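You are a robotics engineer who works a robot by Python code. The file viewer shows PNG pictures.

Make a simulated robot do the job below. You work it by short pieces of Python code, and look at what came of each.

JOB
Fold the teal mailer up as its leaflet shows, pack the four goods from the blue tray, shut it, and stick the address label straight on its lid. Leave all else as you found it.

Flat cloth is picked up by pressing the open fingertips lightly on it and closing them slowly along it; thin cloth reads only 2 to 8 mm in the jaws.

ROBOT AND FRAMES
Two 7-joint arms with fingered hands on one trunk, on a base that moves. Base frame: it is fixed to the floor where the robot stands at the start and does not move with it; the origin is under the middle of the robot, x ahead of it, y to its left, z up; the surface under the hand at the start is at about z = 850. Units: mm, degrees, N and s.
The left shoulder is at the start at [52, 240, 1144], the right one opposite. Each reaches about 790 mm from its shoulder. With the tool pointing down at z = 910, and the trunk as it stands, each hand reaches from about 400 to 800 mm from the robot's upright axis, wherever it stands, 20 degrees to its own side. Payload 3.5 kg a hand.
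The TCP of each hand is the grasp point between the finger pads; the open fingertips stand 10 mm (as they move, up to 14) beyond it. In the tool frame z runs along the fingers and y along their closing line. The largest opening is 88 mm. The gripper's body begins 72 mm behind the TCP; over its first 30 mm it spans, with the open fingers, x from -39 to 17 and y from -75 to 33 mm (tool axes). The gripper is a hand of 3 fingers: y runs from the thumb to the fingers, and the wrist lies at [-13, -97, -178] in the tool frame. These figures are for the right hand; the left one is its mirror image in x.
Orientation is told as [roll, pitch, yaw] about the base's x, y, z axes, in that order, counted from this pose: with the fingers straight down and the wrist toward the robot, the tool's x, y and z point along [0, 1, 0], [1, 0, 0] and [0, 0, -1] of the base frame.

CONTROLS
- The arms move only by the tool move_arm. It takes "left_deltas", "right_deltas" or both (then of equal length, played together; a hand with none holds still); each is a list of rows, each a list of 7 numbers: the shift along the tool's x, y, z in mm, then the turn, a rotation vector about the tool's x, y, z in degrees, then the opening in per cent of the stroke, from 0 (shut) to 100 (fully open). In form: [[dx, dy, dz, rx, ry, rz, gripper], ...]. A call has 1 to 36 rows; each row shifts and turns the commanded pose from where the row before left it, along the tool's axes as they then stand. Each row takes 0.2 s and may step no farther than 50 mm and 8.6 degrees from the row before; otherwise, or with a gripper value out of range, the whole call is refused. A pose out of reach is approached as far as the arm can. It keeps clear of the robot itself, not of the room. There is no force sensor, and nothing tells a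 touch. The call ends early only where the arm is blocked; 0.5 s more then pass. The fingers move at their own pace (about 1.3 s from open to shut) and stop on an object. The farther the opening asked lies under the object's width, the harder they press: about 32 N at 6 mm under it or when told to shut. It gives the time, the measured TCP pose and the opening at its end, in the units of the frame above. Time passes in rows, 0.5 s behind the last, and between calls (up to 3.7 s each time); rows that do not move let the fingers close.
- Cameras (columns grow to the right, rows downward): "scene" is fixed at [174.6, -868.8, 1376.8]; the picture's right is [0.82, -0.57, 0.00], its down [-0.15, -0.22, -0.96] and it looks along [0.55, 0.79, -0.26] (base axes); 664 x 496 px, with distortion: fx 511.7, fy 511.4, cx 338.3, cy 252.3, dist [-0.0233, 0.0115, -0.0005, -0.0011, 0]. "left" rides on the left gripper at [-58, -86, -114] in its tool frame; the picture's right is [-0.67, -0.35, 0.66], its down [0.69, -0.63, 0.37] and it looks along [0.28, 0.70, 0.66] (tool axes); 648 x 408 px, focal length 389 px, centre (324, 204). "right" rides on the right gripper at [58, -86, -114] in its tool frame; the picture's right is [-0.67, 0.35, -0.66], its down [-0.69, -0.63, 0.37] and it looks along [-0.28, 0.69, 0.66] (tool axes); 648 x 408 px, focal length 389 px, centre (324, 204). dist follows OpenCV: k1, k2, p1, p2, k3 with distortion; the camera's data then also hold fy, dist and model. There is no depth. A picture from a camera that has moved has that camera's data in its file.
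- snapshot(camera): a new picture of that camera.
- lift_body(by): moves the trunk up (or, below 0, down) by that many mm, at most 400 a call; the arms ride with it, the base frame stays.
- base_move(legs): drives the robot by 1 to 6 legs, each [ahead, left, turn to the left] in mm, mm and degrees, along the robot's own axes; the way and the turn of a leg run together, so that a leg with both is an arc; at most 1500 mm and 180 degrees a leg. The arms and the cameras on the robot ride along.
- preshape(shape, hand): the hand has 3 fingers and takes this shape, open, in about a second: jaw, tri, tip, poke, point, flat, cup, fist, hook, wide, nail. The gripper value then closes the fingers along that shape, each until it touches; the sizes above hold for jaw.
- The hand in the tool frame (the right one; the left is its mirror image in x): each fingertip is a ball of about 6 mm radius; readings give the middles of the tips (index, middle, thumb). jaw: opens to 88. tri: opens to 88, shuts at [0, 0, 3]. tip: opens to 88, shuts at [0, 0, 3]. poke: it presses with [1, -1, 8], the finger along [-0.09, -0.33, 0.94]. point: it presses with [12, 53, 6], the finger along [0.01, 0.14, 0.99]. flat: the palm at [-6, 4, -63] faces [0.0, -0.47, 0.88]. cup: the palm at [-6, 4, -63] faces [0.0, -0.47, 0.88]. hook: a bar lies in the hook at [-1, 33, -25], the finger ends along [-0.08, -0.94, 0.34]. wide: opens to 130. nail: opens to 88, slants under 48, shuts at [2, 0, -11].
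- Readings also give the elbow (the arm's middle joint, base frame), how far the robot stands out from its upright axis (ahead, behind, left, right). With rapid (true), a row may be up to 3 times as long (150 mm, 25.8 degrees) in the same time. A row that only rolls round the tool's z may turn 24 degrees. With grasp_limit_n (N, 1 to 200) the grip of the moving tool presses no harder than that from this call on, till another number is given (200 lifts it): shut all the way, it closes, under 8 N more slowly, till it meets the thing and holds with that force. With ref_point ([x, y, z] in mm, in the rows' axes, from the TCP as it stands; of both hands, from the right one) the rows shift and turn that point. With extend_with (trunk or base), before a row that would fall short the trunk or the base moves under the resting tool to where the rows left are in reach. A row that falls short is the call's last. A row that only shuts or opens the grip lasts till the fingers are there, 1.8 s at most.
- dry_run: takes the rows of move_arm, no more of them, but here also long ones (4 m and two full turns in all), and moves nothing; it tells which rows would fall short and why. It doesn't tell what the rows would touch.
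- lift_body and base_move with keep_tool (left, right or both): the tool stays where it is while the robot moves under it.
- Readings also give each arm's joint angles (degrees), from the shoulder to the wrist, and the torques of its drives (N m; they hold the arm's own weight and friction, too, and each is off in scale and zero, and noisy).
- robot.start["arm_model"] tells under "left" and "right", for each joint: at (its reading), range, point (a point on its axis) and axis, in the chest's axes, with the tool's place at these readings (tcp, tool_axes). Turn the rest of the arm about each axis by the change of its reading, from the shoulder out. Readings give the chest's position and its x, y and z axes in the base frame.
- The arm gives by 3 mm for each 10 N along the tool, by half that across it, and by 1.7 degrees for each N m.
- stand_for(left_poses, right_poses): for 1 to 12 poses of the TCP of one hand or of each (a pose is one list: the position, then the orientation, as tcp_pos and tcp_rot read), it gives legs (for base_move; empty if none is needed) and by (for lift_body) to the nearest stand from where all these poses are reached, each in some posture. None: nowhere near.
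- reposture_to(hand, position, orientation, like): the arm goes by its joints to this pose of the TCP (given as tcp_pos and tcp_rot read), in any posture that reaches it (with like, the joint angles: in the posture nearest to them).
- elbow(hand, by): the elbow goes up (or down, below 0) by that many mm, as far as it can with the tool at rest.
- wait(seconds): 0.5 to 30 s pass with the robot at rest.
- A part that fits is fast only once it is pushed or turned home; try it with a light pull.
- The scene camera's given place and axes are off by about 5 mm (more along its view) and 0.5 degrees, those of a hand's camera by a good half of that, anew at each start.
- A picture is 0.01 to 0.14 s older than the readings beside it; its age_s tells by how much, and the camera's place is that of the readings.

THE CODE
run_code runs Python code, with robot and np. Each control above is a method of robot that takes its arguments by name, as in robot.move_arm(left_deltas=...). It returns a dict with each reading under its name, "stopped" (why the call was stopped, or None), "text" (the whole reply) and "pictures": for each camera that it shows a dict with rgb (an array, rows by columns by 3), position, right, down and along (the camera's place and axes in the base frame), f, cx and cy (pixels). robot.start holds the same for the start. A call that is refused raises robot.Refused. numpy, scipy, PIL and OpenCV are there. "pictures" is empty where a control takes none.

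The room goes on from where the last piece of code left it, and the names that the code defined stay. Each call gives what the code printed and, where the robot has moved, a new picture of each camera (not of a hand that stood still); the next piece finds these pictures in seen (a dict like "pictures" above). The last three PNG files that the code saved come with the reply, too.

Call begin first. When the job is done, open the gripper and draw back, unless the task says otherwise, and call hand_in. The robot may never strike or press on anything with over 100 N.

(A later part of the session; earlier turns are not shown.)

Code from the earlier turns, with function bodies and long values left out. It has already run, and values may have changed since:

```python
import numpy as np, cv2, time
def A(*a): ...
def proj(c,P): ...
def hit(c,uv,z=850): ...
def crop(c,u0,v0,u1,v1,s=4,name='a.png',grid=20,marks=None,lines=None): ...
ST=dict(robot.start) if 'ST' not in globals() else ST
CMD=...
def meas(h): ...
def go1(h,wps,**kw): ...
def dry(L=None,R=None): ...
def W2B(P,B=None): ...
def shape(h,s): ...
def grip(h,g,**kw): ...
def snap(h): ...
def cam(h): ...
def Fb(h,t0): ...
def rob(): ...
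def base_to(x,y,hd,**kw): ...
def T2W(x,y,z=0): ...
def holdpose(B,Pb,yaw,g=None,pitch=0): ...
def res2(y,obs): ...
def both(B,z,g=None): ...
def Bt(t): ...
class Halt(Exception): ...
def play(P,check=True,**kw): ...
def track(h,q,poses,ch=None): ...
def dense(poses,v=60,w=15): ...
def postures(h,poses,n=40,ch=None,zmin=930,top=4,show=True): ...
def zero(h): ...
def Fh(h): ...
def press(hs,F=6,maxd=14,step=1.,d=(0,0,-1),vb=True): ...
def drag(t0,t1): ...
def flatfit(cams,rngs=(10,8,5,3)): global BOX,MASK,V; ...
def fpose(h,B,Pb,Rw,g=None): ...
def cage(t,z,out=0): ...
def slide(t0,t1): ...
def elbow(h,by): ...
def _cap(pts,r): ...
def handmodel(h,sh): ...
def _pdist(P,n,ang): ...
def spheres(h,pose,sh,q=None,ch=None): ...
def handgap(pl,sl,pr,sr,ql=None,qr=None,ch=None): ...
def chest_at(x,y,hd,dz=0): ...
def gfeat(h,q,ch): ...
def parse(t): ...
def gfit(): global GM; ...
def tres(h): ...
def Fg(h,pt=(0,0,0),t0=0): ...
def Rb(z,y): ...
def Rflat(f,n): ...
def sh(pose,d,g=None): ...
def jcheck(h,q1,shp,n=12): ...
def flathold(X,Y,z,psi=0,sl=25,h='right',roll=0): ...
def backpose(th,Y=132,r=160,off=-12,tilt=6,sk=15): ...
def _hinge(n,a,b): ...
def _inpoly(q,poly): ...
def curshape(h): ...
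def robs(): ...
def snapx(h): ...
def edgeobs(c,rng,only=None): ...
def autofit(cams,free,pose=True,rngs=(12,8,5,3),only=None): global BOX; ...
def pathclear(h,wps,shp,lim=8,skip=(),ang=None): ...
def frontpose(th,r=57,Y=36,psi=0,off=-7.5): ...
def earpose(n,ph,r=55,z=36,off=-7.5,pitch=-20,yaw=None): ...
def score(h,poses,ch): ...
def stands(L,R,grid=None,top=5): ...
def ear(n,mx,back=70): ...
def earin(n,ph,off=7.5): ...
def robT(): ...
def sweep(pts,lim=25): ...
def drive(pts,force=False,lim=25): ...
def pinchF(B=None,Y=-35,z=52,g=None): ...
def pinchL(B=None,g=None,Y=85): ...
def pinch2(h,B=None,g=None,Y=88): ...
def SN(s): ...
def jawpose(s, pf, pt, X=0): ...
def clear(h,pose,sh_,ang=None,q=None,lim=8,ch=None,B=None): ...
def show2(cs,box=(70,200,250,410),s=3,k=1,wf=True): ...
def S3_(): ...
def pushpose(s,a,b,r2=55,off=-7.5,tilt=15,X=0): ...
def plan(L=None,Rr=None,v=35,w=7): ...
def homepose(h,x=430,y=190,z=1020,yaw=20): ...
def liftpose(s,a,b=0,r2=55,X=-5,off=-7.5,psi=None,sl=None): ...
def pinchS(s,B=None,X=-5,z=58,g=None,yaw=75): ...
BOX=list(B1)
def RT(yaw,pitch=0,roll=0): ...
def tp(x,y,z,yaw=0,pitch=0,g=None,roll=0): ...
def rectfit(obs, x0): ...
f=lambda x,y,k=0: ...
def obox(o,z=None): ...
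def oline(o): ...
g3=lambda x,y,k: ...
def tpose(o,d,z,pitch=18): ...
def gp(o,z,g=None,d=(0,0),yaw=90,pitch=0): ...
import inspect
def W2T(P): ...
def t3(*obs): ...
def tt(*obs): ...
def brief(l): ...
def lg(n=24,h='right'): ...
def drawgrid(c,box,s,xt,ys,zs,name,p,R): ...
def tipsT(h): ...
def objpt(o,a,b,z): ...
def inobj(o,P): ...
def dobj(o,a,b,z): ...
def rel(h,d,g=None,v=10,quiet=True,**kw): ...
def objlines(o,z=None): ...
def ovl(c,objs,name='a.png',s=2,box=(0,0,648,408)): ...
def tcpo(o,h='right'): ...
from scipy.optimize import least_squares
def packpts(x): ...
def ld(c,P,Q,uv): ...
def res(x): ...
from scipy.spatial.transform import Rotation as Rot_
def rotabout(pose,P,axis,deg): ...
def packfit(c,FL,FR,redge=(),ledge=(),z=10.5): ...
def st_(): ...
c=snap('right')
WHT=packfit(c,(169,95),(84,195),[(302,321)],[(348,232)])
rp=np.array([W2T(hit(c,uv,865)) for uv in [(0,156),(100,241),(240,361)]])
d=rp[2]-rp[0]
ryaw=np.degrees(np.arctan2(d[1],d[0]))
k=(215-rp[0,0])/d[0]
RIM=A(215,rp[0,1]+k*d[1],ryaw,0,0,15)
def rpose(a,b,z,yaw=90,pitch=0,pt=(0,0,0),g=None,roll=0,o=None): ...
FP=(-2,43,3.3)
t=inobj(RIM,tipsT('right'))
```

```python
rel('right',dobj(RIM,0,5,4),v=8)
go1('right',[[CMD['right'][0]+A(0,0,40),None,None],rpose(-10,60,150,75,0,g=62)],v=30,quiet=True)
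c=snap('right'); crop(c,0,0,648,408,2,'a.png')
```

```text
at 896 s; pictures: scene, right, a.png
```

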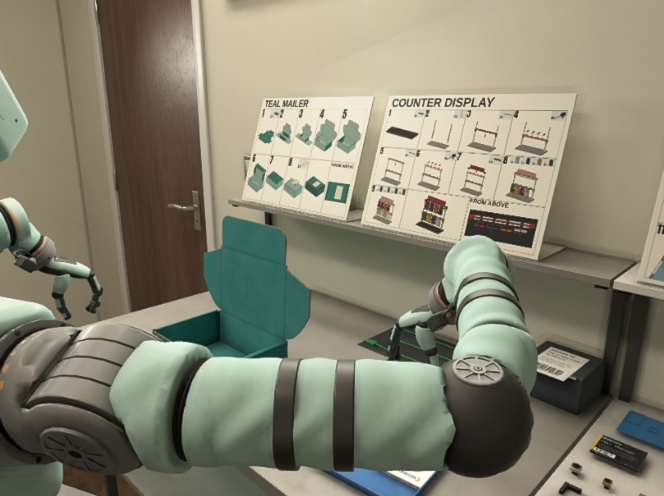

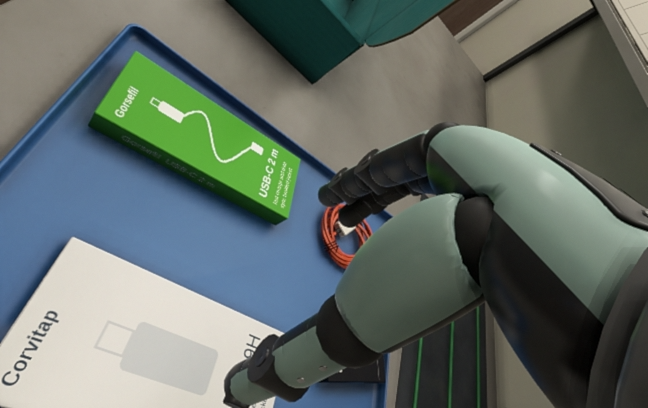

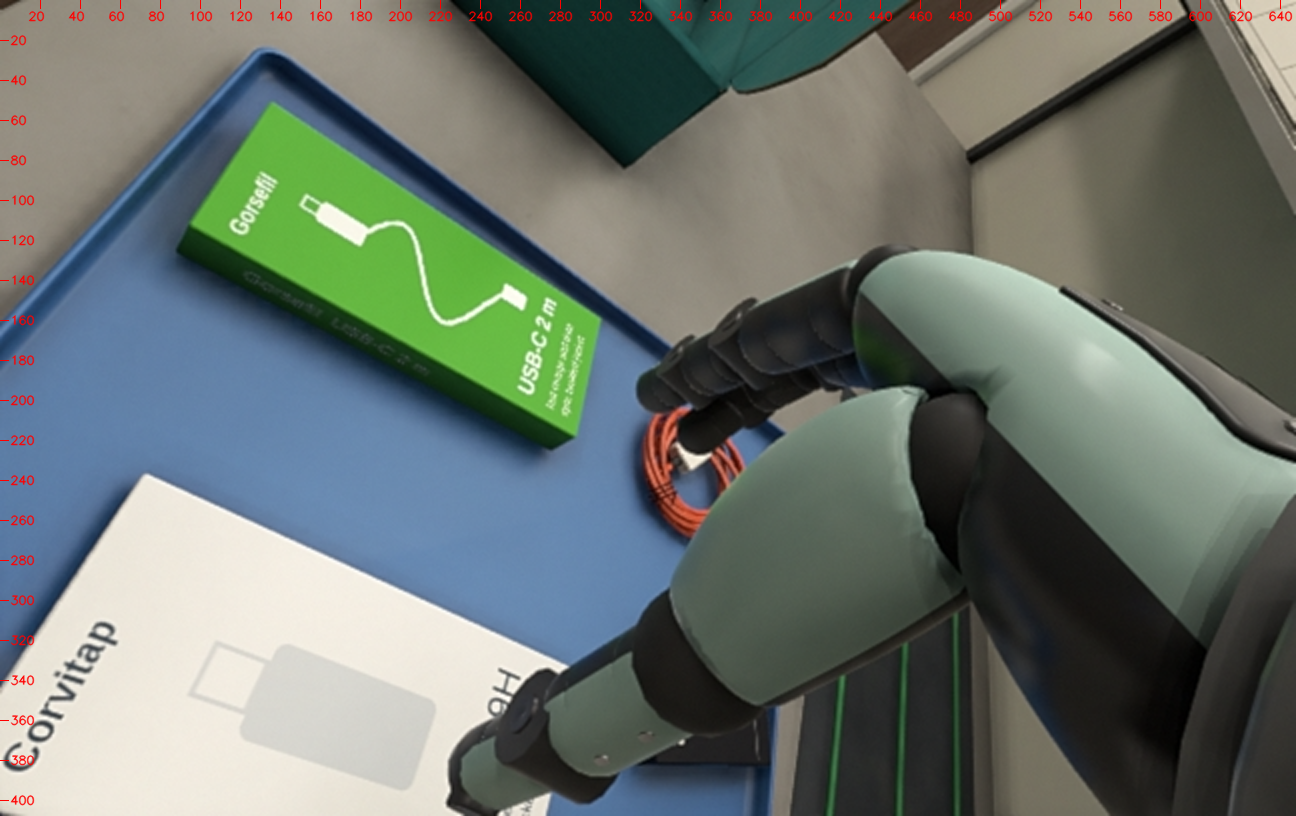

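```python
g4=np.array([W2T(hit(c,uv,872)) for uv in [(136.5,51),(95,111.5),(288.5,217),(300.5,160.5)]]); print(g4)
ctr=g4.mean(0); d=(g4[2]+g4[3]-g4[0]-g4[1])/2
GRN=A(ctr[0],ctr[1],np.degrees(np.arctan2(d[1],d[0])),np.linalg.norm(d),(np.linalg.norm(g4[0]-g4[1])+np.linalg.norm(g4[2]-g4[3]))/2,22); print(GRN)
print('pack FL, left edge',[inobj(RIM,W2T(hit(c,uv,860.4))) for uv in [(73,236),(284,331),(0,343),(274,405)]])
print('left rim',[inobj(RIM,W2T(hit(c,uv,865))) for uv in [(150,34),(300,145),(392,215)]], 'base',[inobj(RIM,W2T(hit(c,uv,854))) for uv in [(240,108),(320,170)]])
print('coil',inobj(RIM,W2T(hit(c,(348,236),862))))
```

```text
[[  73.55 -724.93   22.  ]
 [  84.33 -791.19   22.  ]
 [ 241.07 -763.56   22.  ]
 [ 230.56 -700.07   22.  ]]
[ 157.38 -744.94    9.5   159.06   65.74   22.  ]
pack FL, left edge [array([-84.16,  90.71,  10.4 ]), array([74.18, 91.37, 10.4 ]), array([-84.73,  27.46,  10.4 ]), array([80.23, 40.52, 10.4 ])]
left rim [array([-119.14,  265.45,   15.  ]), array([ 39.22, 266.98,  15.  ]), array([178.76, 265.7 ,  15.  ])] base [array([-26.74, 270.06,   4.  ]), array([ 75.84, 266.55,   4.  ])]
coil [121.18 205.36  12.  ]
at 896 s; pictures: none, as the robot has not moved
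```

```python
shape('right','jaw')
go1('right',[gp(GRN,70,90,(14,0),90,-0.8),gp(GRN,36,90,(14,0),90,-0.8)],v=30,quiet=True)
t=tcpo(GRN); print(t, inobj(GRN,tipsT('right')))
zero('right')
rel('right',dobj(GRN,14-t[0],-t[1],15.5-t[2]),v=7)
print(tcpo(GRN),inobj(GRN,tipsT('right')),Fh('right'))
grip('right',62,grasp_limit_n=22)
print(tcpo(GRN),inobj(GRN,tipsT('right')),Fh('right'),ST['right_width'])
GHOLD=tcpo(GRN)
rel('right',A(0,0,26),v=10)
print(tcpo(GRN),ST['right_width'],ST['right_fingertips'])
```

```text
[ 9.66  1.83 37.2 ] [[  3.89  48.37  34.93]
 [ 18.49  48.37  34.38]
 [ 10.15 -43.83  34.36]]
[16.63 -0.95 14.4 ] [[ 10.86  45.59  12.13]
 [ 25.46  45.59  11.58]
 [ 17.12 -46.62  11.56]] [-0.01 -0.63  0.71]
[16.57 -0.82 14.7 ] [[ 11.21  36.04  10.79]
 [ 25.5   37.41  12.08]
 [ 16.57 -36.38  11.2 ]] [-0.   -0.38  0.41] 65.4
[16.28 -1.03 40.  ] 64.0 [[5.4, 36.8, 4.4], [-8.9, 38.2, 3.2], [0.0, -35.6, 3.0]]
at 902 s; pictures: scene, right
```

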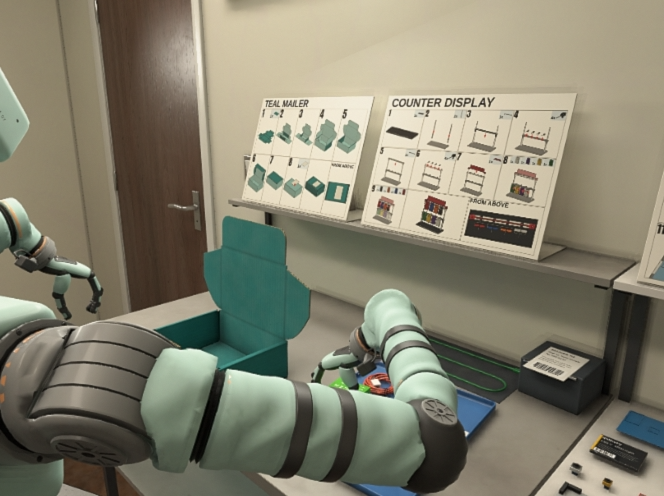

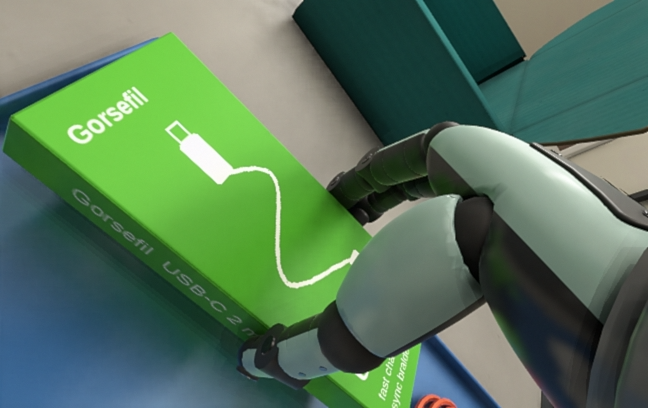

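```python
def gfit(c,FL,FR,redge=(),ledge=(),nose=(),x0=None):
    # green box in tool frame: centre of top face, rotvec ; object x = -tool x (nose), y= tool y
    p,R=meas('right')
    def pts(x):
        Rm=Rot_.from_rotvec(np.radians(x[3:])).as_matrix()
        return [p+R@(x[:3]+Rm@A(a,b,0)) for a,b in [(79.5,32.9),(79.5,-32.9),(-79.5,-32.9),(-79.5,32.9)]]
    def rs(x):
        a,b,cc,d=pts(x)
        return np.r_[np.array(proj(c,a))-FL,np.array(proj(c,b))-FR,[ld(c,b,cc,u) for u in redge],[ld(c,a,d,u) for u in ledge],[ld(c,cc,d,u) for u in nose],0.3*x[1],0.3*x[3]]
    s=least_squares(rs,A(16,0,-7,0,0,0)); print(np.round(s.x,1),np.round(s.fun,1)); return s.x
c=cam('right')
crop(c,0,0,440,408,3,'a.png',grid=10)
```

```text
at 902 s; pictures: a.png
```

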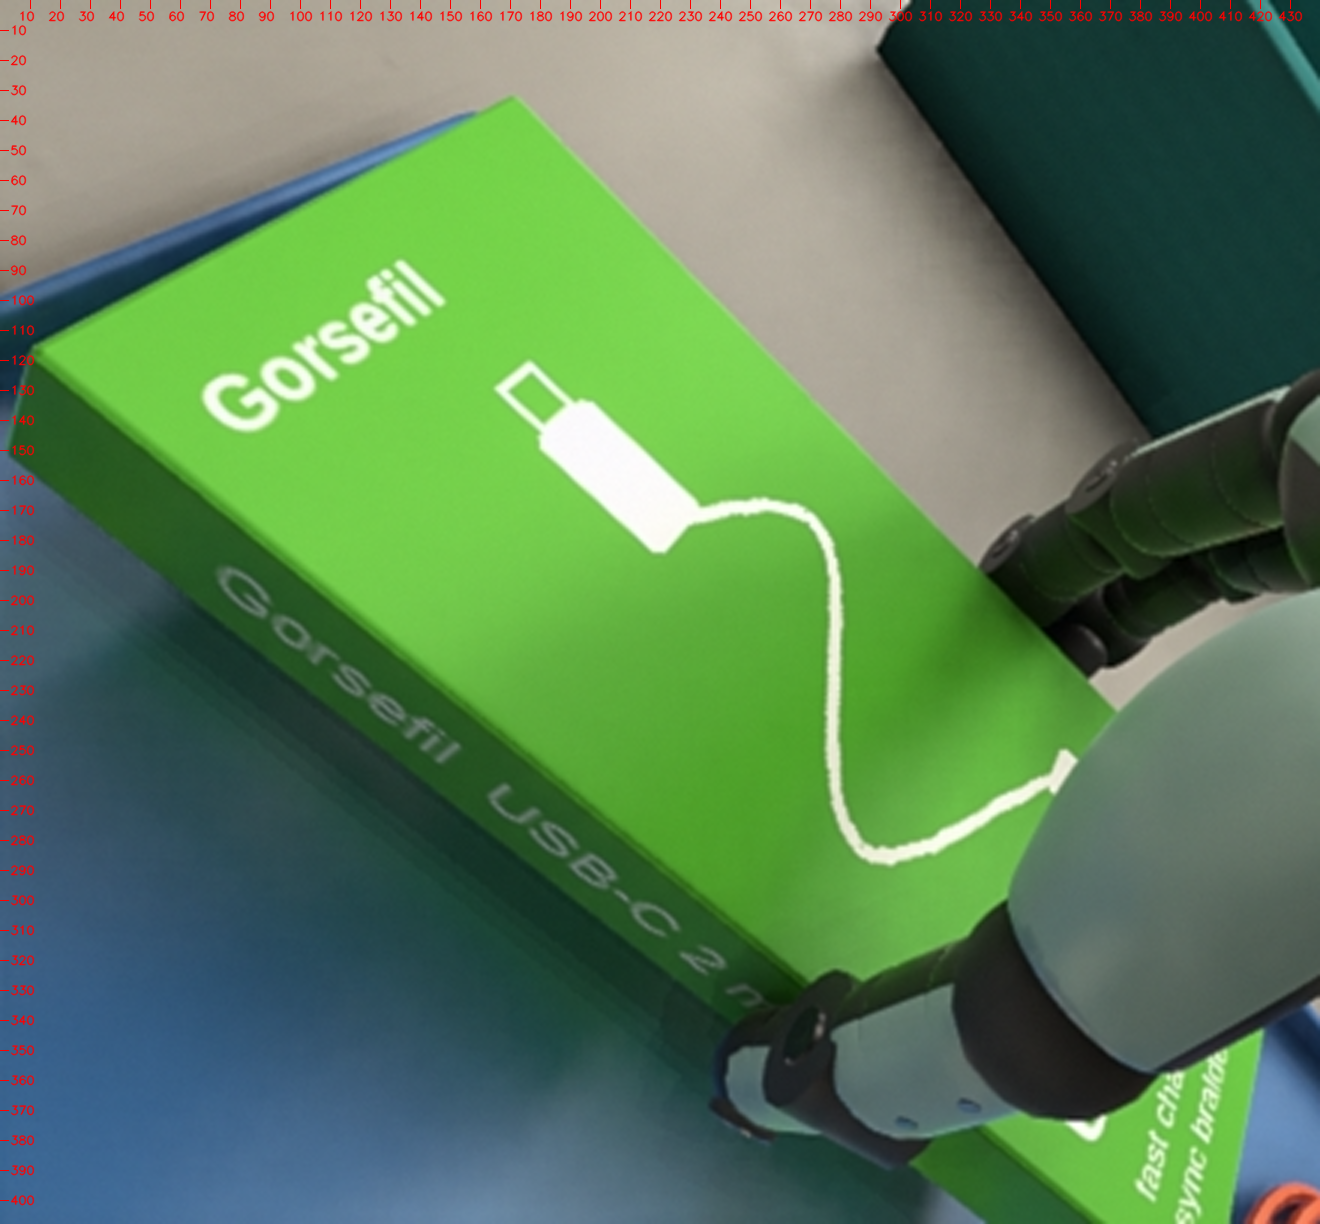

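```python
gx=gfit(c,(171.5,31.5),(10.5,116.5),[(270,330),(366,405)],[(326,190),(371,237)],[(421,343),(409,408)])
NOSE=A(gx[0]-79.5,gx[1],gx[2]+18)   # bottom of nose face in tool frame
print(NOSE)
go1('right',[rpose(-10,190,32,60,-0.8,NOSE*A(0,0,1)),rpose(28,99,30,0,-0.8,NOSE)],v=20,w=6)
c=snap('right'); crop(c,0,0,648,408,2,'a.png')
```

```text
[18.2  1.6 -7.2  1.2  0.4 -0.9] [-0.3 -0.1  0.   0.2  1.2 -1.3 -0.1  0.5  0.4 -0.4  0.5  0.4]
[-61.34   1.57  10.77]
right t 906.1 [ 674.  -251.4  891.2] [ 0.1 -1.1 17.4] err [-2.72 -0.53  0.45] [ 0.19 -0.26 -0.05] w 63.7 q [ 41  68 -34 110  66 -90  90] el [ 493 -568 1055]
at 906 s; pictures: scene, right, a.png
```

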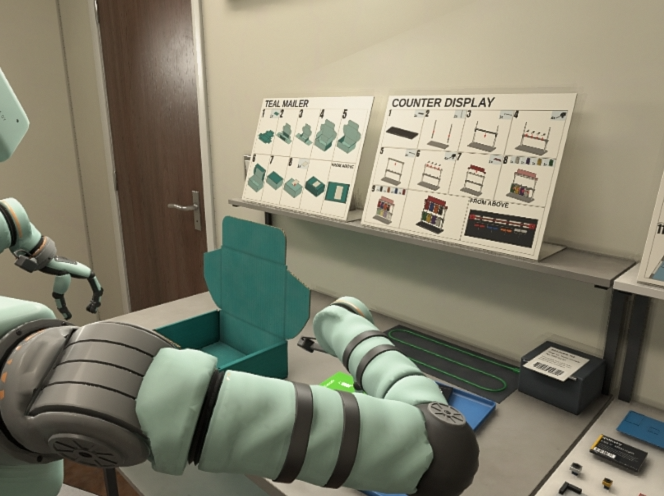

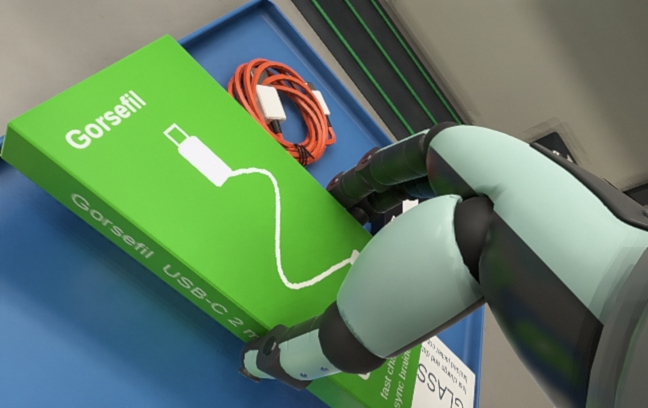

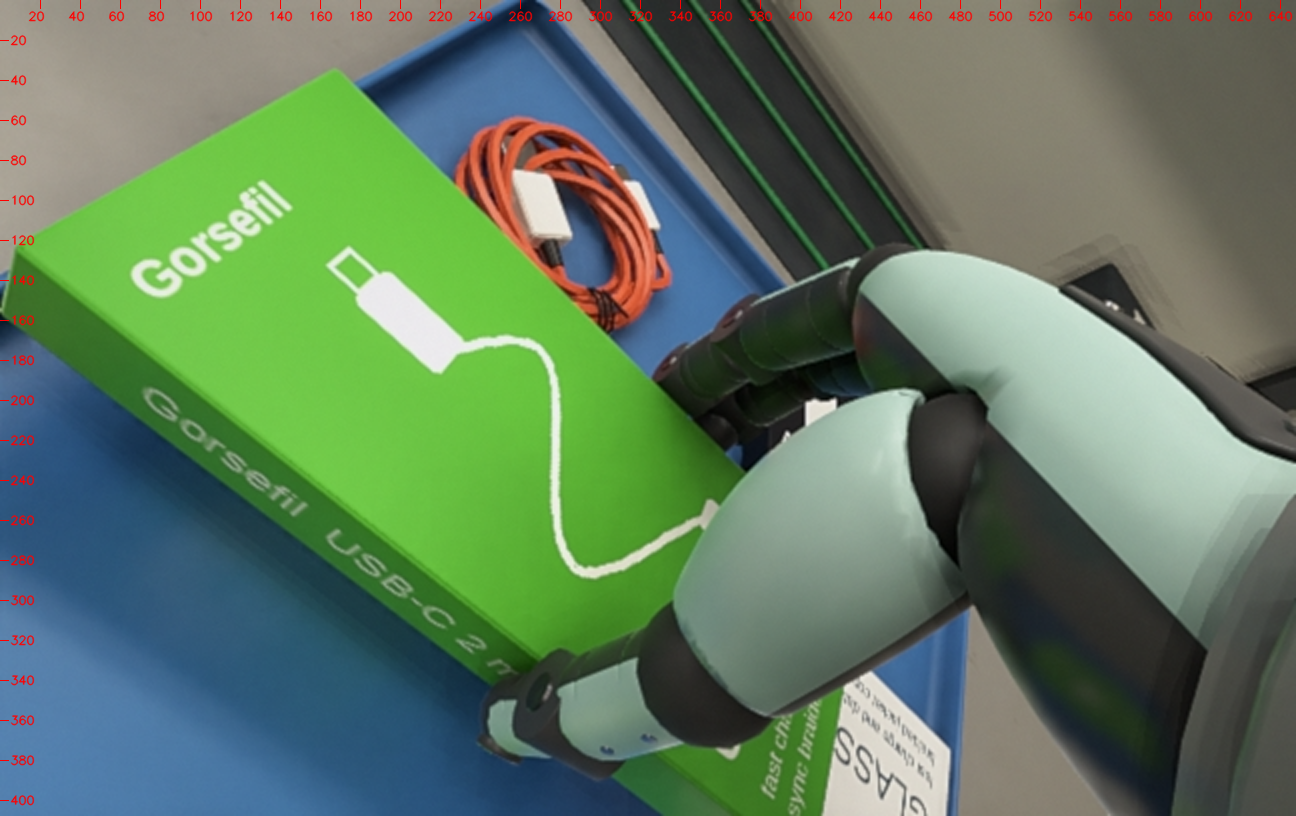

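```python
def npos():
    p,R=meas('right'); return inobj(RIM,W2T(p+R@NOSE))
print(npos()); zero('right')
n=npos(); rel('right',dobj(RIM,28-n[0],97-n[1],8-n[2]),v=8); print(npos(),Fh('right'))
n=npos(); rel('right',dobj(RIM,0,0,4.3-n[2]),v=3); print(npos(),Fh('right'))
n=npos(); base=[CMD['right'][0]+dobj(RIM,0,0,0),CMD['right'][1]]
Pn=base[0]+base[1]@NOSE; axr=dobj(RIM,1,0,0)
def nosepose(b,h,lam):
    w=rotabout(base,Pn,axr,-lam); return [w[0]+dobj(RIM,0,b-n[1],h),w[1],None]
tst=nosepose(90,42,14); print('tail',inobj(RIM,W2T(tst[0]+tst[1]@(NOSE+A(159,0,0)))),'nose',inobj(RIM,W2T(tst[0]+tst[1]@NOSE)))
W=[nosepose(b,0,0) for b in (93,90,88,86)]
for h in (3,7,12,17,22,27,32,37,42):
    ph=np.arcsin((h+1)/87.); L=87.2*np.cos(ph)+6.4*np.sin(ph)
    W.append(nosepose(86-max(0,87.2-L)-0.28*h,h,np.degrees(np.arcsin(h/170.))))
bl=86-(87.2-L)-0.28*42; print(bl)
for k in (5,10,15,20): W.append(nosepose(bl-k,42,14.3))
print(dry(None,W))
```

```text
[25.24 99.32 30.36]
[29.93 96.84  8.26] [ 0.19 -0.1  -0.56]
[29.58 97.06  4.26] [-0.1   0.02  0.02]
tail [ 30.76 243.89   7.22] nose [30.76 89.62 45.68]
66.00776363143375
every row is in reach
right fingertips at the last pose, as now bent (base frame): [[727.0, -285.0, 887.0], [732.0, -297.0, 891.0], [659.0, -312.0, 888.0]]
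at 908 s; pictures: scene, right
```

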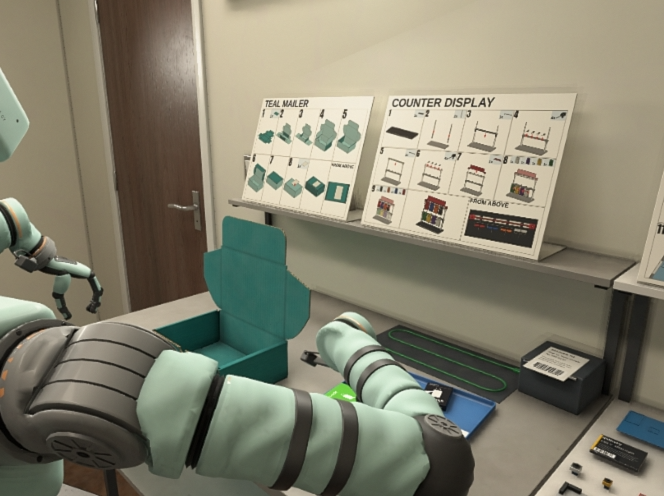

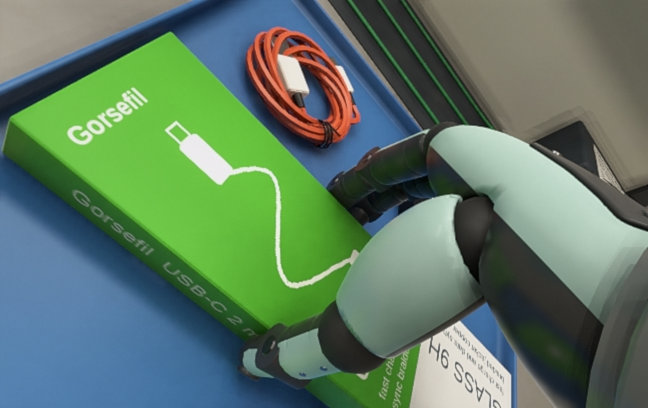

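```python
go1('right',W,v=12,w=5)
print(npos(),Fh('right'))
c=snap('right'); crop(c,300,250,560,408,4,'a.png',grid=10)
```

```text
right t 911.7 [ 692.5 -300.   891.5] [-14.1  -1.1  17.7] err [-2.64  0.24  0.56] [ 0.29 -0.25  0.05] w 63.9 q [ 42  70 -37 110  66 -99  88] el [ 490 -575 1068]
[28.34 46.63 46.03] [-0.52  0.86  0.54]
at 912 s; pictures: scene, right, a.png
```

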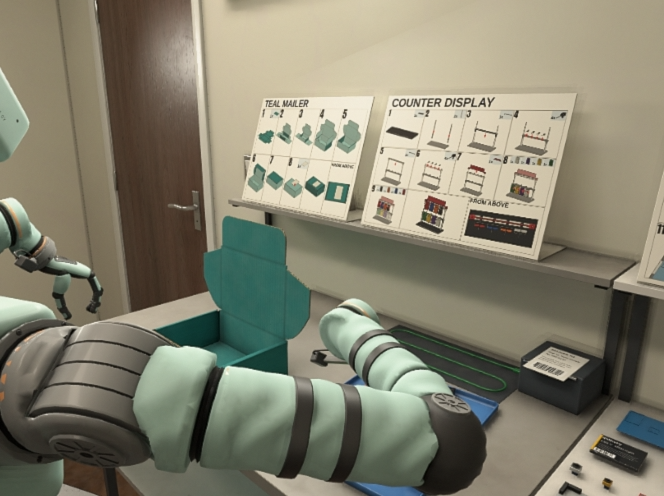

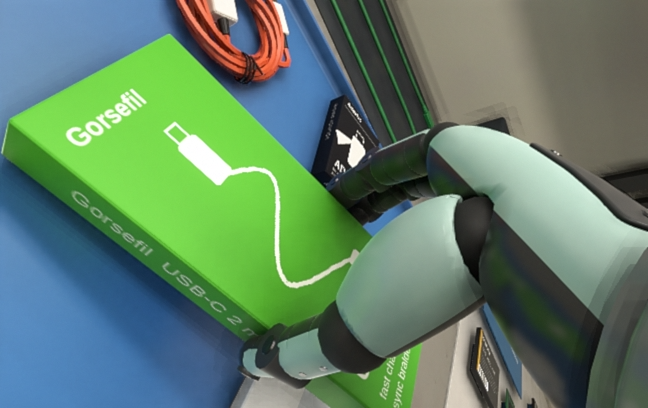

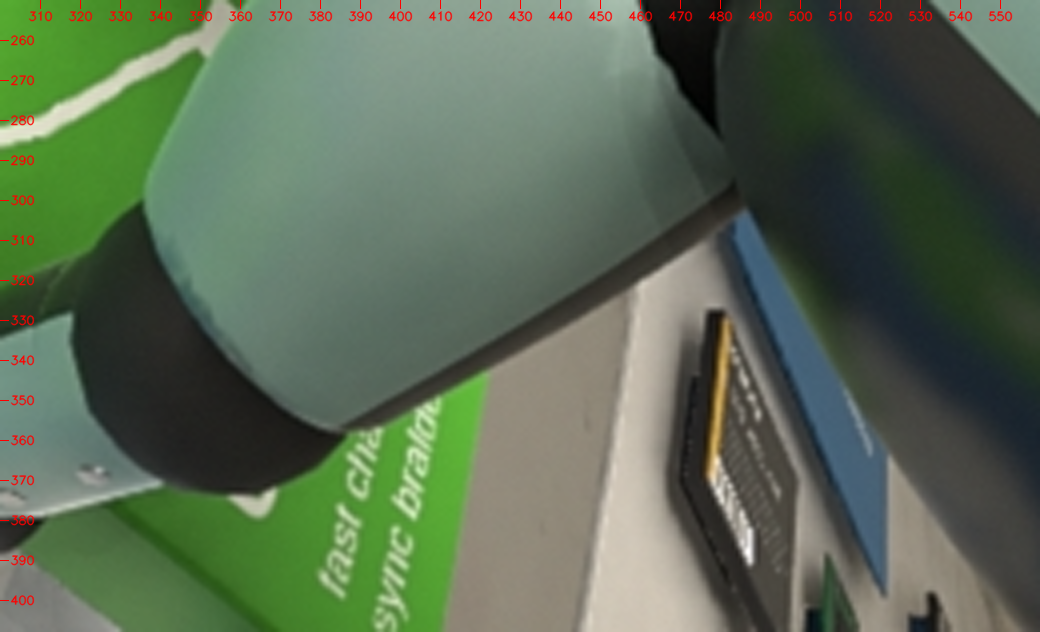

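```python
go1('right',[nosepose(70,42,10),nosepose(97,26,0)],v=15,w=5,quiet=True)
cq=snap('right')
go1('right',[nosepose(104,1,0)],v=10,w=5,quiet=True)
print(npos())
c=snap('right'); crop(c,200,0,560,408,3,'a.png',grid=10)
```

```text
[ 29.07 104.17   7.14]
at 914 s; pictures: scene, right, a.png
```

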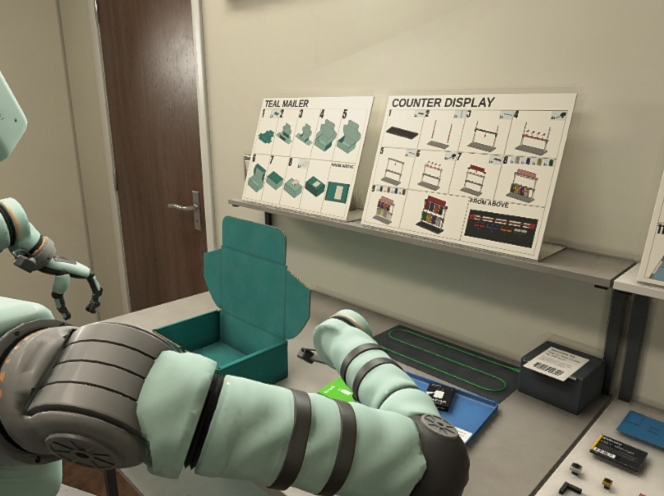

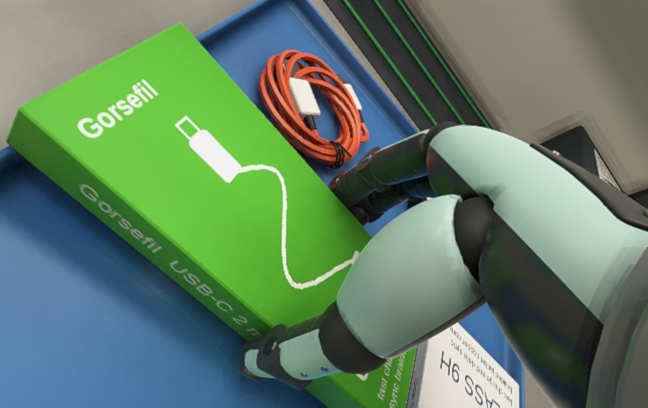

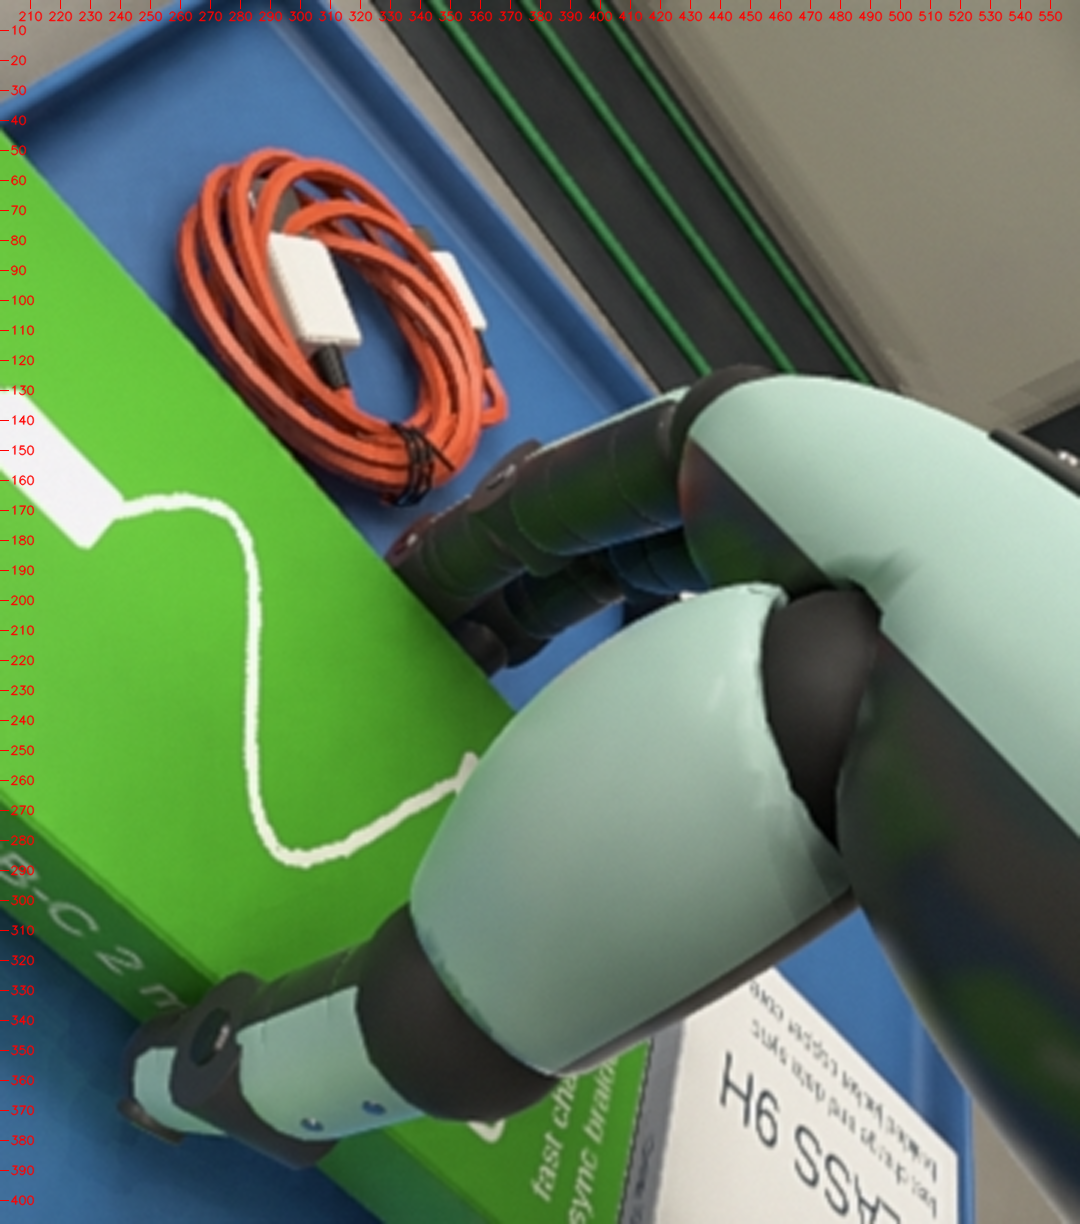

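```python
print([inobj(RIM,W2T(hit(c,uv,860.4))) for uv in [(428,342),(419,408),(519,385),(458,323)]])
print('left rim',[inobj(RIM,W2T(hit(c,uv,865))) for uv in [(205,38),(270,4)]])
gx2=gfit(c,(181,21),(20,108),[(276,326),(366,400)],[(329,184),(371,236)],[(416,348),(406,400)])
```

```text
[array([51.65, 83.4 , 10.4 ]), array([18.91, 82.07, 10.4 ]), array([78.77, -2.91, 10.4 ]), array([78.47, 61.64, 10.4 ])]
left rim [array([ 85.12, 257.72,  15.  ]), array([146.95, 255.98,  15.  ])]
[15.8  2.5 -7.9  1.1  4.  -1.7] [-1.  -0.6  0.8  0.1  0.5 -1.5 -1.5  2.   0.6 -0.7  0.8  0.3]
at 914 s; pictures: none, as the robot has not moved
```

```python
RIM[:2]=objpt(RIM,0,-8,0)[:2]
go1('right',[rpose(28,112,16,0,-0.8,NOSE),rpose(28,96,16,0,-0.8,NOSE),rpose(28,96,7,0,-0.8,NOSE)],v=10,quiet=True)
n=npos(); rel('right',dobj(RIM,28-n[0],96-n[1],4.0-n[2]),v=3); print(npos())
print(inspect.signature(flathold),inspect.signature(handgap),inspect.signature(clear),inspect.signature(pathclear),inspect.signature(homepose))
Pb=W2B(np.array(T2W(*objpt(RIM,-100,222,4))),BOX); print(Pb)
for psi in (-40,-25,-10,5):
  for sl in (30,45):
    ps=flathold(Pb[0],Pb[1],10.5,psi,sl,'left',0)
    try: print(psi,sl,dry([sh(ps,(-40,0,120)),ps],None)[:80].replace('\n',' '),clear('left',ps,'flat'))
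    except Exception as e: print(psi,sl,'ERR',e)
```

```text
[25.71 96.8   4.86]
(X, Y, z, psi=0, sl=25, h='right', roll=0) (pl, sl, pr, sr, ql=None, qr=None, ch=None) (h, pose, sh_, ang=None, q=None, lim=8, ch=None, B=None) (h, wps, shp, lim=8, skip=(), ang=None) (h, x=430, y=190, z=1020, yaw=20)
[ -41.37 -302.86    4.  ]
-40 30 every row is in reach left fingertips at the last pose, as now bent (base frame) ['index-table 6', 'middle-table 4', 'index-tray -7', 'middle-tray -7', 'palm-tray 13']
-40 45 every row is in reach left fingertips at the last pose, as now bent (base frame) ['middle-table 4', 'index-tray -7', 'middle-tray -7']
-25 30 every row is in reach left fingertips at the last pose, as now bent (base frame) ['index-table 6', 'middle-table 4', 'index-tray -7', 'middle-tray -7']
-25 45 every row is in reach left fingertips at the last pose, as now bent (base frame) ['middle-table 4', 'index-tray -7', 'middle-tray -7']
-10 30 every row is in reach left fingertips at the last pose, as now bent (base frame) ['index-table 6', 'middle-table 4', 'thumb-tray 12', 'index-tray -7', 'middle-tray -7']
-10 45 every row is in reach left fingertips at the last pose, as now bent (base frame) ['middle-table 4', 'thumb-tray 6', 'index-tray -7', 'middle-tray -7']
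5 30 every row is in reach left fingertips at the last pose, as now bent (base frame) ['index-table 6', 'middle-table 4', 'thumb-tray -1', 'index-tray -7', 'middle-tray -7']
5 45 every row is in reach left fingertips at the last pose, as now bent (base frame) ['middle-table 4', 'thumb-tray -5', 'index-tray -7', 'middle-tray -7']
at 916 s; pictures: scene, right
```

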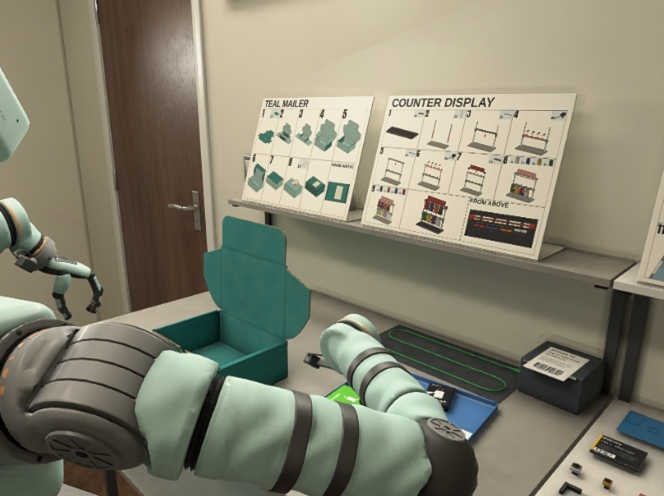

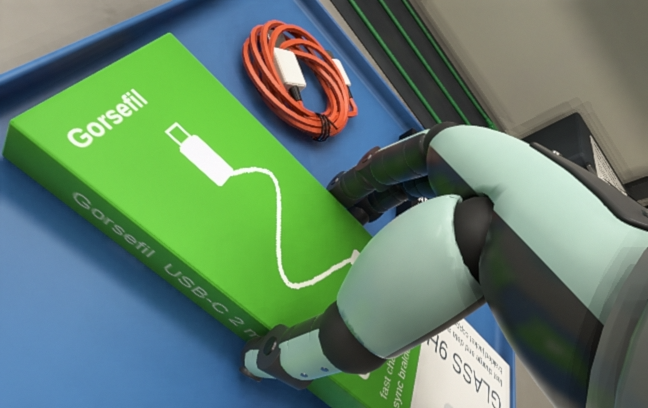

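```python
n=npos(); base=[CMD['right'][0].copy(),CMD['right'][1].copy()]; Pn=base[0]+base[1]@NOSE
rposes=[nosepose(96,0,0),nosepose(84,25,9),nosepose(60,38,13)]
for (a,b) in [(-100,222),(-75,232),(-60,240)]:
  Pb=W2B(np.array(T2W(*objpt(RIM,a,b,4))),BOX)
  for psi,sl in [(-50,32),(-40,32),(-25,32),(-40,40)]:
    ps=flathold(Pb[0],Pb[1],10.5,psi,sl,'left',0)
    print(a,b,psi,sl,[handgap(ps,'flat',rp_,70) for rp_ in rposes],clear('left',ps,'flat',lim=15))
```

```text
-100 222 -50 32 [(87, 'palm', 'cam'), (86, 'palm', 'cam'), (97, 'middle', 'cam')] ['index-table 7', 'middle-table 4', 'index-tray -7', 'middle-tray -7', 'palm-tray 10']
-100 222 -40 32 [(89, 'middle', 'cam'), (89, 'palm', 'cam'), (98, 'middle', 'cam')] ['index-table 7', 'middle-table 4', 'index-tray -7', 'middle-tray -7', 'palm-tray 14']
-100 222 -25 32 [(91, 'middle', 'cam'), (92, 'palm', 'cam'), (99, 'middle', 'cam')] ['index-table 7', 'middle-table 4', 'index-tray -7', 'middle-tray -7']
-100 222 -40 40 [(78, 'palm', 'cam'), (77, 'palm', 'cam'), (86, 'palm', 'cam')] ['index-table 8', 'middle-table 4', 'index-tray -7', 'middle-tray -7']
-75 232 -50 32 [(80, 'palm', 'cam'), (79, 'palm', 'cam'), (91, 'palm', 'cam')] ['index-table 7', 'middle-table 4', 'thumb-tray 1', 'index-tray -7', 'middle-tray -7', 'palm-tray 8']
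-75 232 -40 32 [(80, 'palm', 'cam'), (79, 'palm', 'cam'), (91, 'palm', 'cam')] ['index-table 7', 'middle-table 4', 'thumb-tray 1', 'index-tray -7', 'middle-tray -7', 'palm-tray 9']
-75 232 -25 32 [(79, 'palm', 'cam'), (79, 'palm', 'cam'), (88, 'palm', 'cam')] ['index-table 7', 'middle-table 4', 'thumb-tray -3', 'index-tray -7', 'middle-tray -7', 'palm-tray 10']
-75 232 -40 40 [(68, 'palm', 'cam'), (67, 'palm', 'cam'), (78, 'palm', 'cam')] ['index-table 8', 'middle-table 4', 'thumb-tray -1', 'index-tray -7', 'middle-tray -7', 'palm-tray 18']
-60 240 -50 32 [(80, 'palm', 'cam'), (78, 'palm', 'cam'), (91, 'palm', 'cam')] ['index-table 7', 'middle-table 4', 'wrist-F 7', 'wrist-feR 7', 'wrist-sR 5', 'wrist-bR 6', 'wrist-iR 10', 'thumb-tray -7', 'index-tray -7', 'middle-tray -7', 'palm-tray 8']
-60 240 -40 32 [(77, 'palm', 'cam'), (76, 'palm', 'cam'), (88, 'palm', 'cam')] ['index-table 7', 'middle-table 4', 'thumb-tray -7', 'index-tray -7', 'middle-tray -7', 'palm-tray 8']
-60 240 -25 32 [(73, 'palm', 'cam'), (73, 'palm', 'cam'), (82, 'palm', 'cam')] ['index-table 7', 'middle-table 4', 'thumb-tray -7', 'index-tray -7', 'middle-tray -7', 'palm-tray 8']
-60 240 -40 40 [(65, 'palm', 'cam'), (64, 'palm', 'cam'), (75, 'palm', 'cam')] ['index-table 8', 'middle-table 4', 'thumb-tray -6', 'index-tray -7', 'middle-tray -7', 'palm-tray 18']
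at 916 s; pictures: none, as the robot has not moved
```

```python
shape('left','flat')
Pb=W2B(np.array(T2W(*objpt(RIM,-88,226,4))),BOX)
ps=flathold(Pb[0],Pb[1],10.5,-35,38,'left',0)
print(clear('left',ps,'flat',lim=15),[handgap(ps,'flat',rp_,70) for rp_ in rposes])
wps=[sh(ps,(-130,70,130)),sh(ps,(-45,25,50)),sh(ps,(0,0,12))]
print(pathclear('left',wps,'flat',lim=15), [handgap(w,'flat',rposes[0],70) for w in wps])
print(dry(wps,None))
```

```text
['index-table 8', 'middle-table 4', 'thumb-tray 11', 'index-tray -7', 'middle-tray -7', 'palm-tray 17'] [(75, 'palm', 'cam'), (75, 'palm', 'cam'), (85, 'palm', 'cam')]
({'middle-tray': (-6.0, 0.91), 'index-tray': (-6.0, 0.91), 'thumb-tray': (12.0, 0.95)}, 'margin 3') [(142, 'middle', 'cam'), (78, 'middle', 'cam'), (69, 'palm', 'cam')]
every row is in reach
left fingertips at the last pose, as now bent (base frame): [[533.0, -242.0, 873.0], [545.0, -227.0, 866.0], [491.0, -256.0, 895.0]]
at 917 s; pictures: scene, left
```

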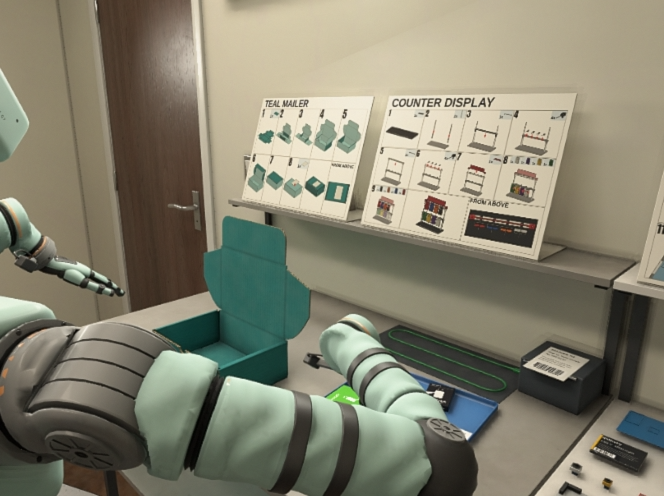

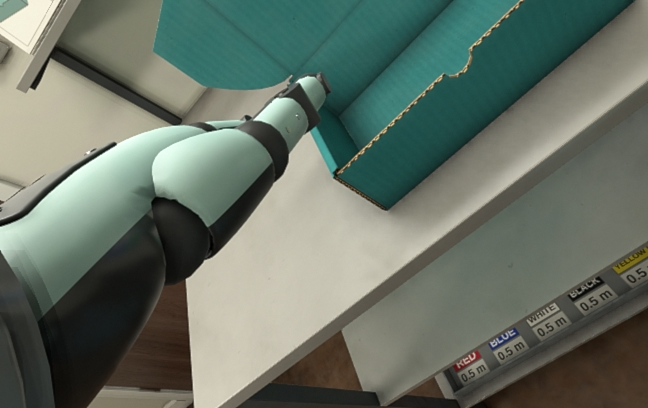

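```python
go1('left',wps,v=30)
print(inobj(RIM,tipsT('left')),npos())
press('left',F=14,maxd=18,step=1.5)
print(inobj(RIM,tipsT('left')),npos())
```

```text
left t 921.3 [ 466.4 -203.3  857.8] [  0.    1.1 -23.7] err [ 1.45 -0.59 -0.46] [-0.01 -0.03 -0.15] w 0.0 q [ 63   5 -60  94  61 -89  54] el [192  51 978]
[[-104.59  214.75   28.92]
 [ -86.87  224.89   22.19]
 [-145.59  219.64   45.88]] [25.68 96.39  4.76]
press left F [0.59 0.18 2.87] cmd [-108.17 -253.77   -9.74] tips [[-46.0, -309.5, 14.2], [-28.1, -297.6, 9.9], [-87.4, -308.9, 30.7]] NOT REACHED
[[-105.26  215.9    14.21]
 [ -86.26  225.89    9.89]
 [-146.44  220.83   30.71]] [25.37 96.42  4.44]
at 929 s; pictures: scene, left
```

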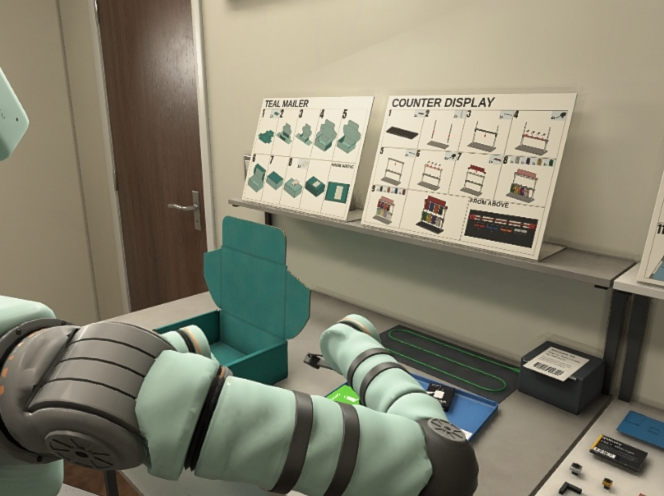

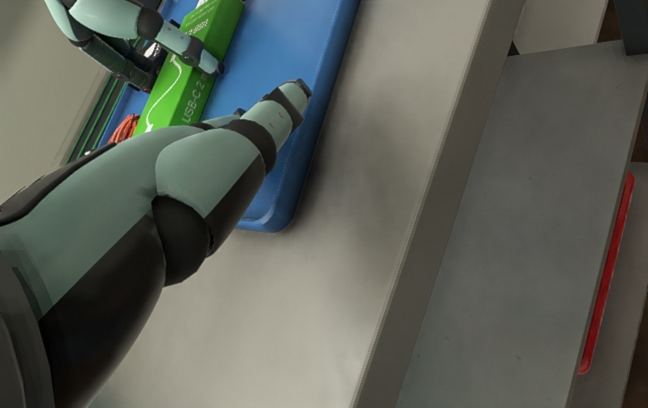

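```python
print(Fh('left'))
for i in range(9):
    rel('left',A(0,0,-2),v=5); F=Fh('left'); print(F,inobj(RIM,tipsT('left'))[:,2])
    if F[2]>13: break
n=npos(); rel('right',dobj(RIM,0,92.5-n[1],4.2-n[2]),v=3)
zero('right'); print(npos())
for i in range(9):
    rel('right',dobj(RIM,0,-1.3,0),v=3); F=Fh('right'); print(npos(),F)
    if F[1]>4.5: break
```

```text
[0.59 0.18 2.87]
[ 3.51 -1.25  7.14] [14.76  7.93 30.98]
[ 1.94 -0.75  3.53] [ 8.91  7.48 25.33]
[ 1.96 -0.37  5.94] [ 9.36  6.44 25.72]
[ 1.13  0.11 10.78] [ 7.32  6.9  25.48]
[ 3.14 -0.57 11.82] [ 8.38  8.04 26.31]
[ 4.02 -0.88 15.04] [ 7.61  7.08 25.28]
[28.26 93.66  3.14]
[26.73 92.46  3.24] [0.76 0.68 0.22]
[26.86 91.89  4.14] [0.49 1.04 0.15]
[27.32 90.04  3.43] [-0.45  2.41  0.72]
[27.46 89.48  2.93] [-0.09  3.37 -0.25]
[27.17 88.9   4.03] [-0.26  3.71 -0.03]
[25.78 87.14  3.73] [-1.31  4.48  0.68]
[25.61 85.66  3.03] [-1.51  5.21  0.42]
at 939 s; pictures: scene, right, left
```

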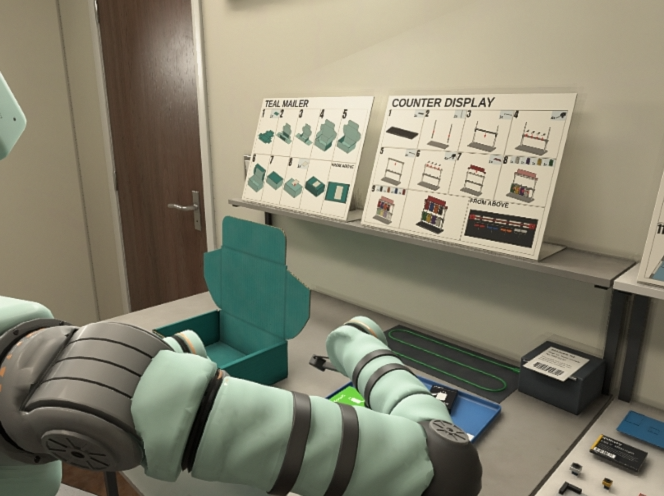

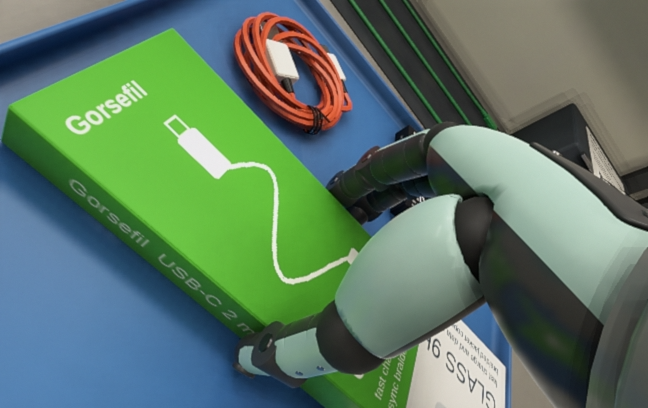

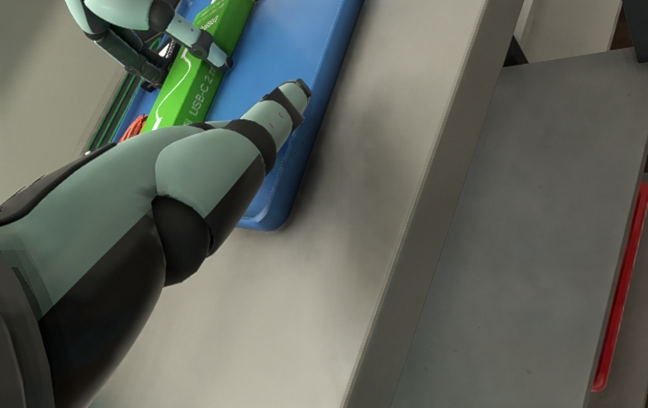

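```python
n=npos(); base=[CMD['right'][0].copy(),CMD['right'][1].copy()]; Pn=base[0]+base[1]@NOSE
W=[]
for h in (2,5,9,13,18,23,28,33,38):
    ph=np.arcsin((h+1)/87.); L=87.2*np.cos(ph)+6.4*np.sin(ph)
    W.append(nosepose(n[1]-0.5-max(0,87.2-L)-0.1*h,h,np.degrees(np.arcsin(h/170.))))
for b in (71,67,63,59): W.append(nosepose(b,38,12.9))
go1('right',W,v=12,w=5)
print(npos(),Fh('right'))
c=snap('right'); cl=snap('left')
```

```text
right t 942.4 [ 688.  -293.4  893.7] [-12.6  -1.2  17.4] err [-4.72  4.42  5.52] [ 0.41 -0.31 -0.23] w 60.3 q [ 41  69 -36 109  66 -99  88] el [ 495 -573 1067]
[25.73 62.17 46.6 ] [-3.17  8.92  8.52]
at 942 s; pictures: scene, right, left
```

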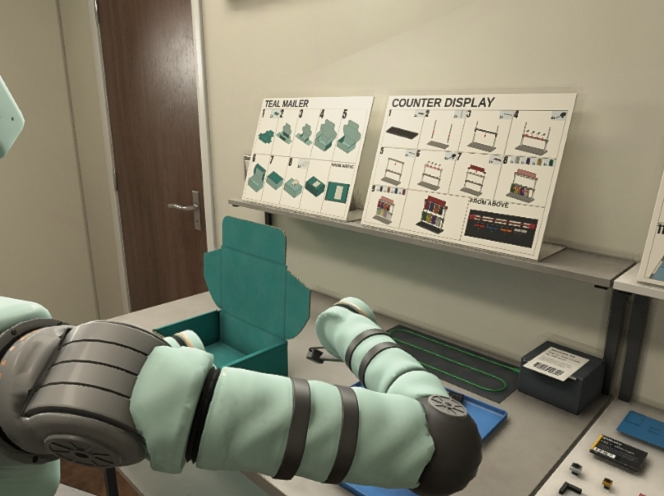

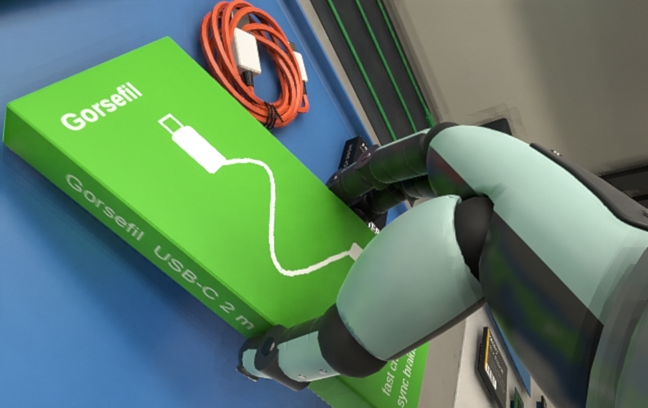

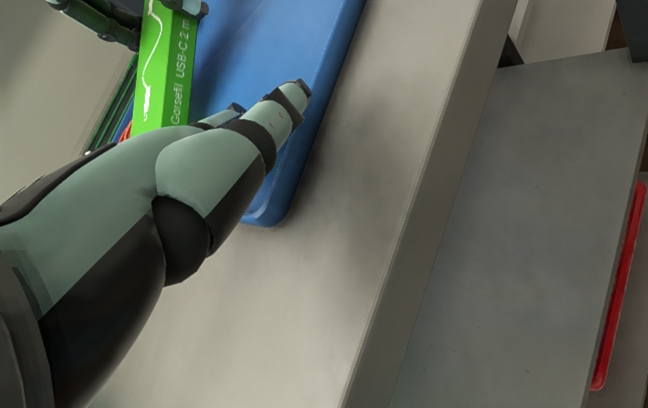

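```python
print(Fg('right'),Fh('right'),Fh('left'))
crop(c,0,0,500,408,3,'a.png',grid=10)
```

```text
[-3.71  8.51  9.43] [-3.17  8.92  8.52] [ 4.31 -5.25 18.6 ]
at 942 s; pictures: a.png
```

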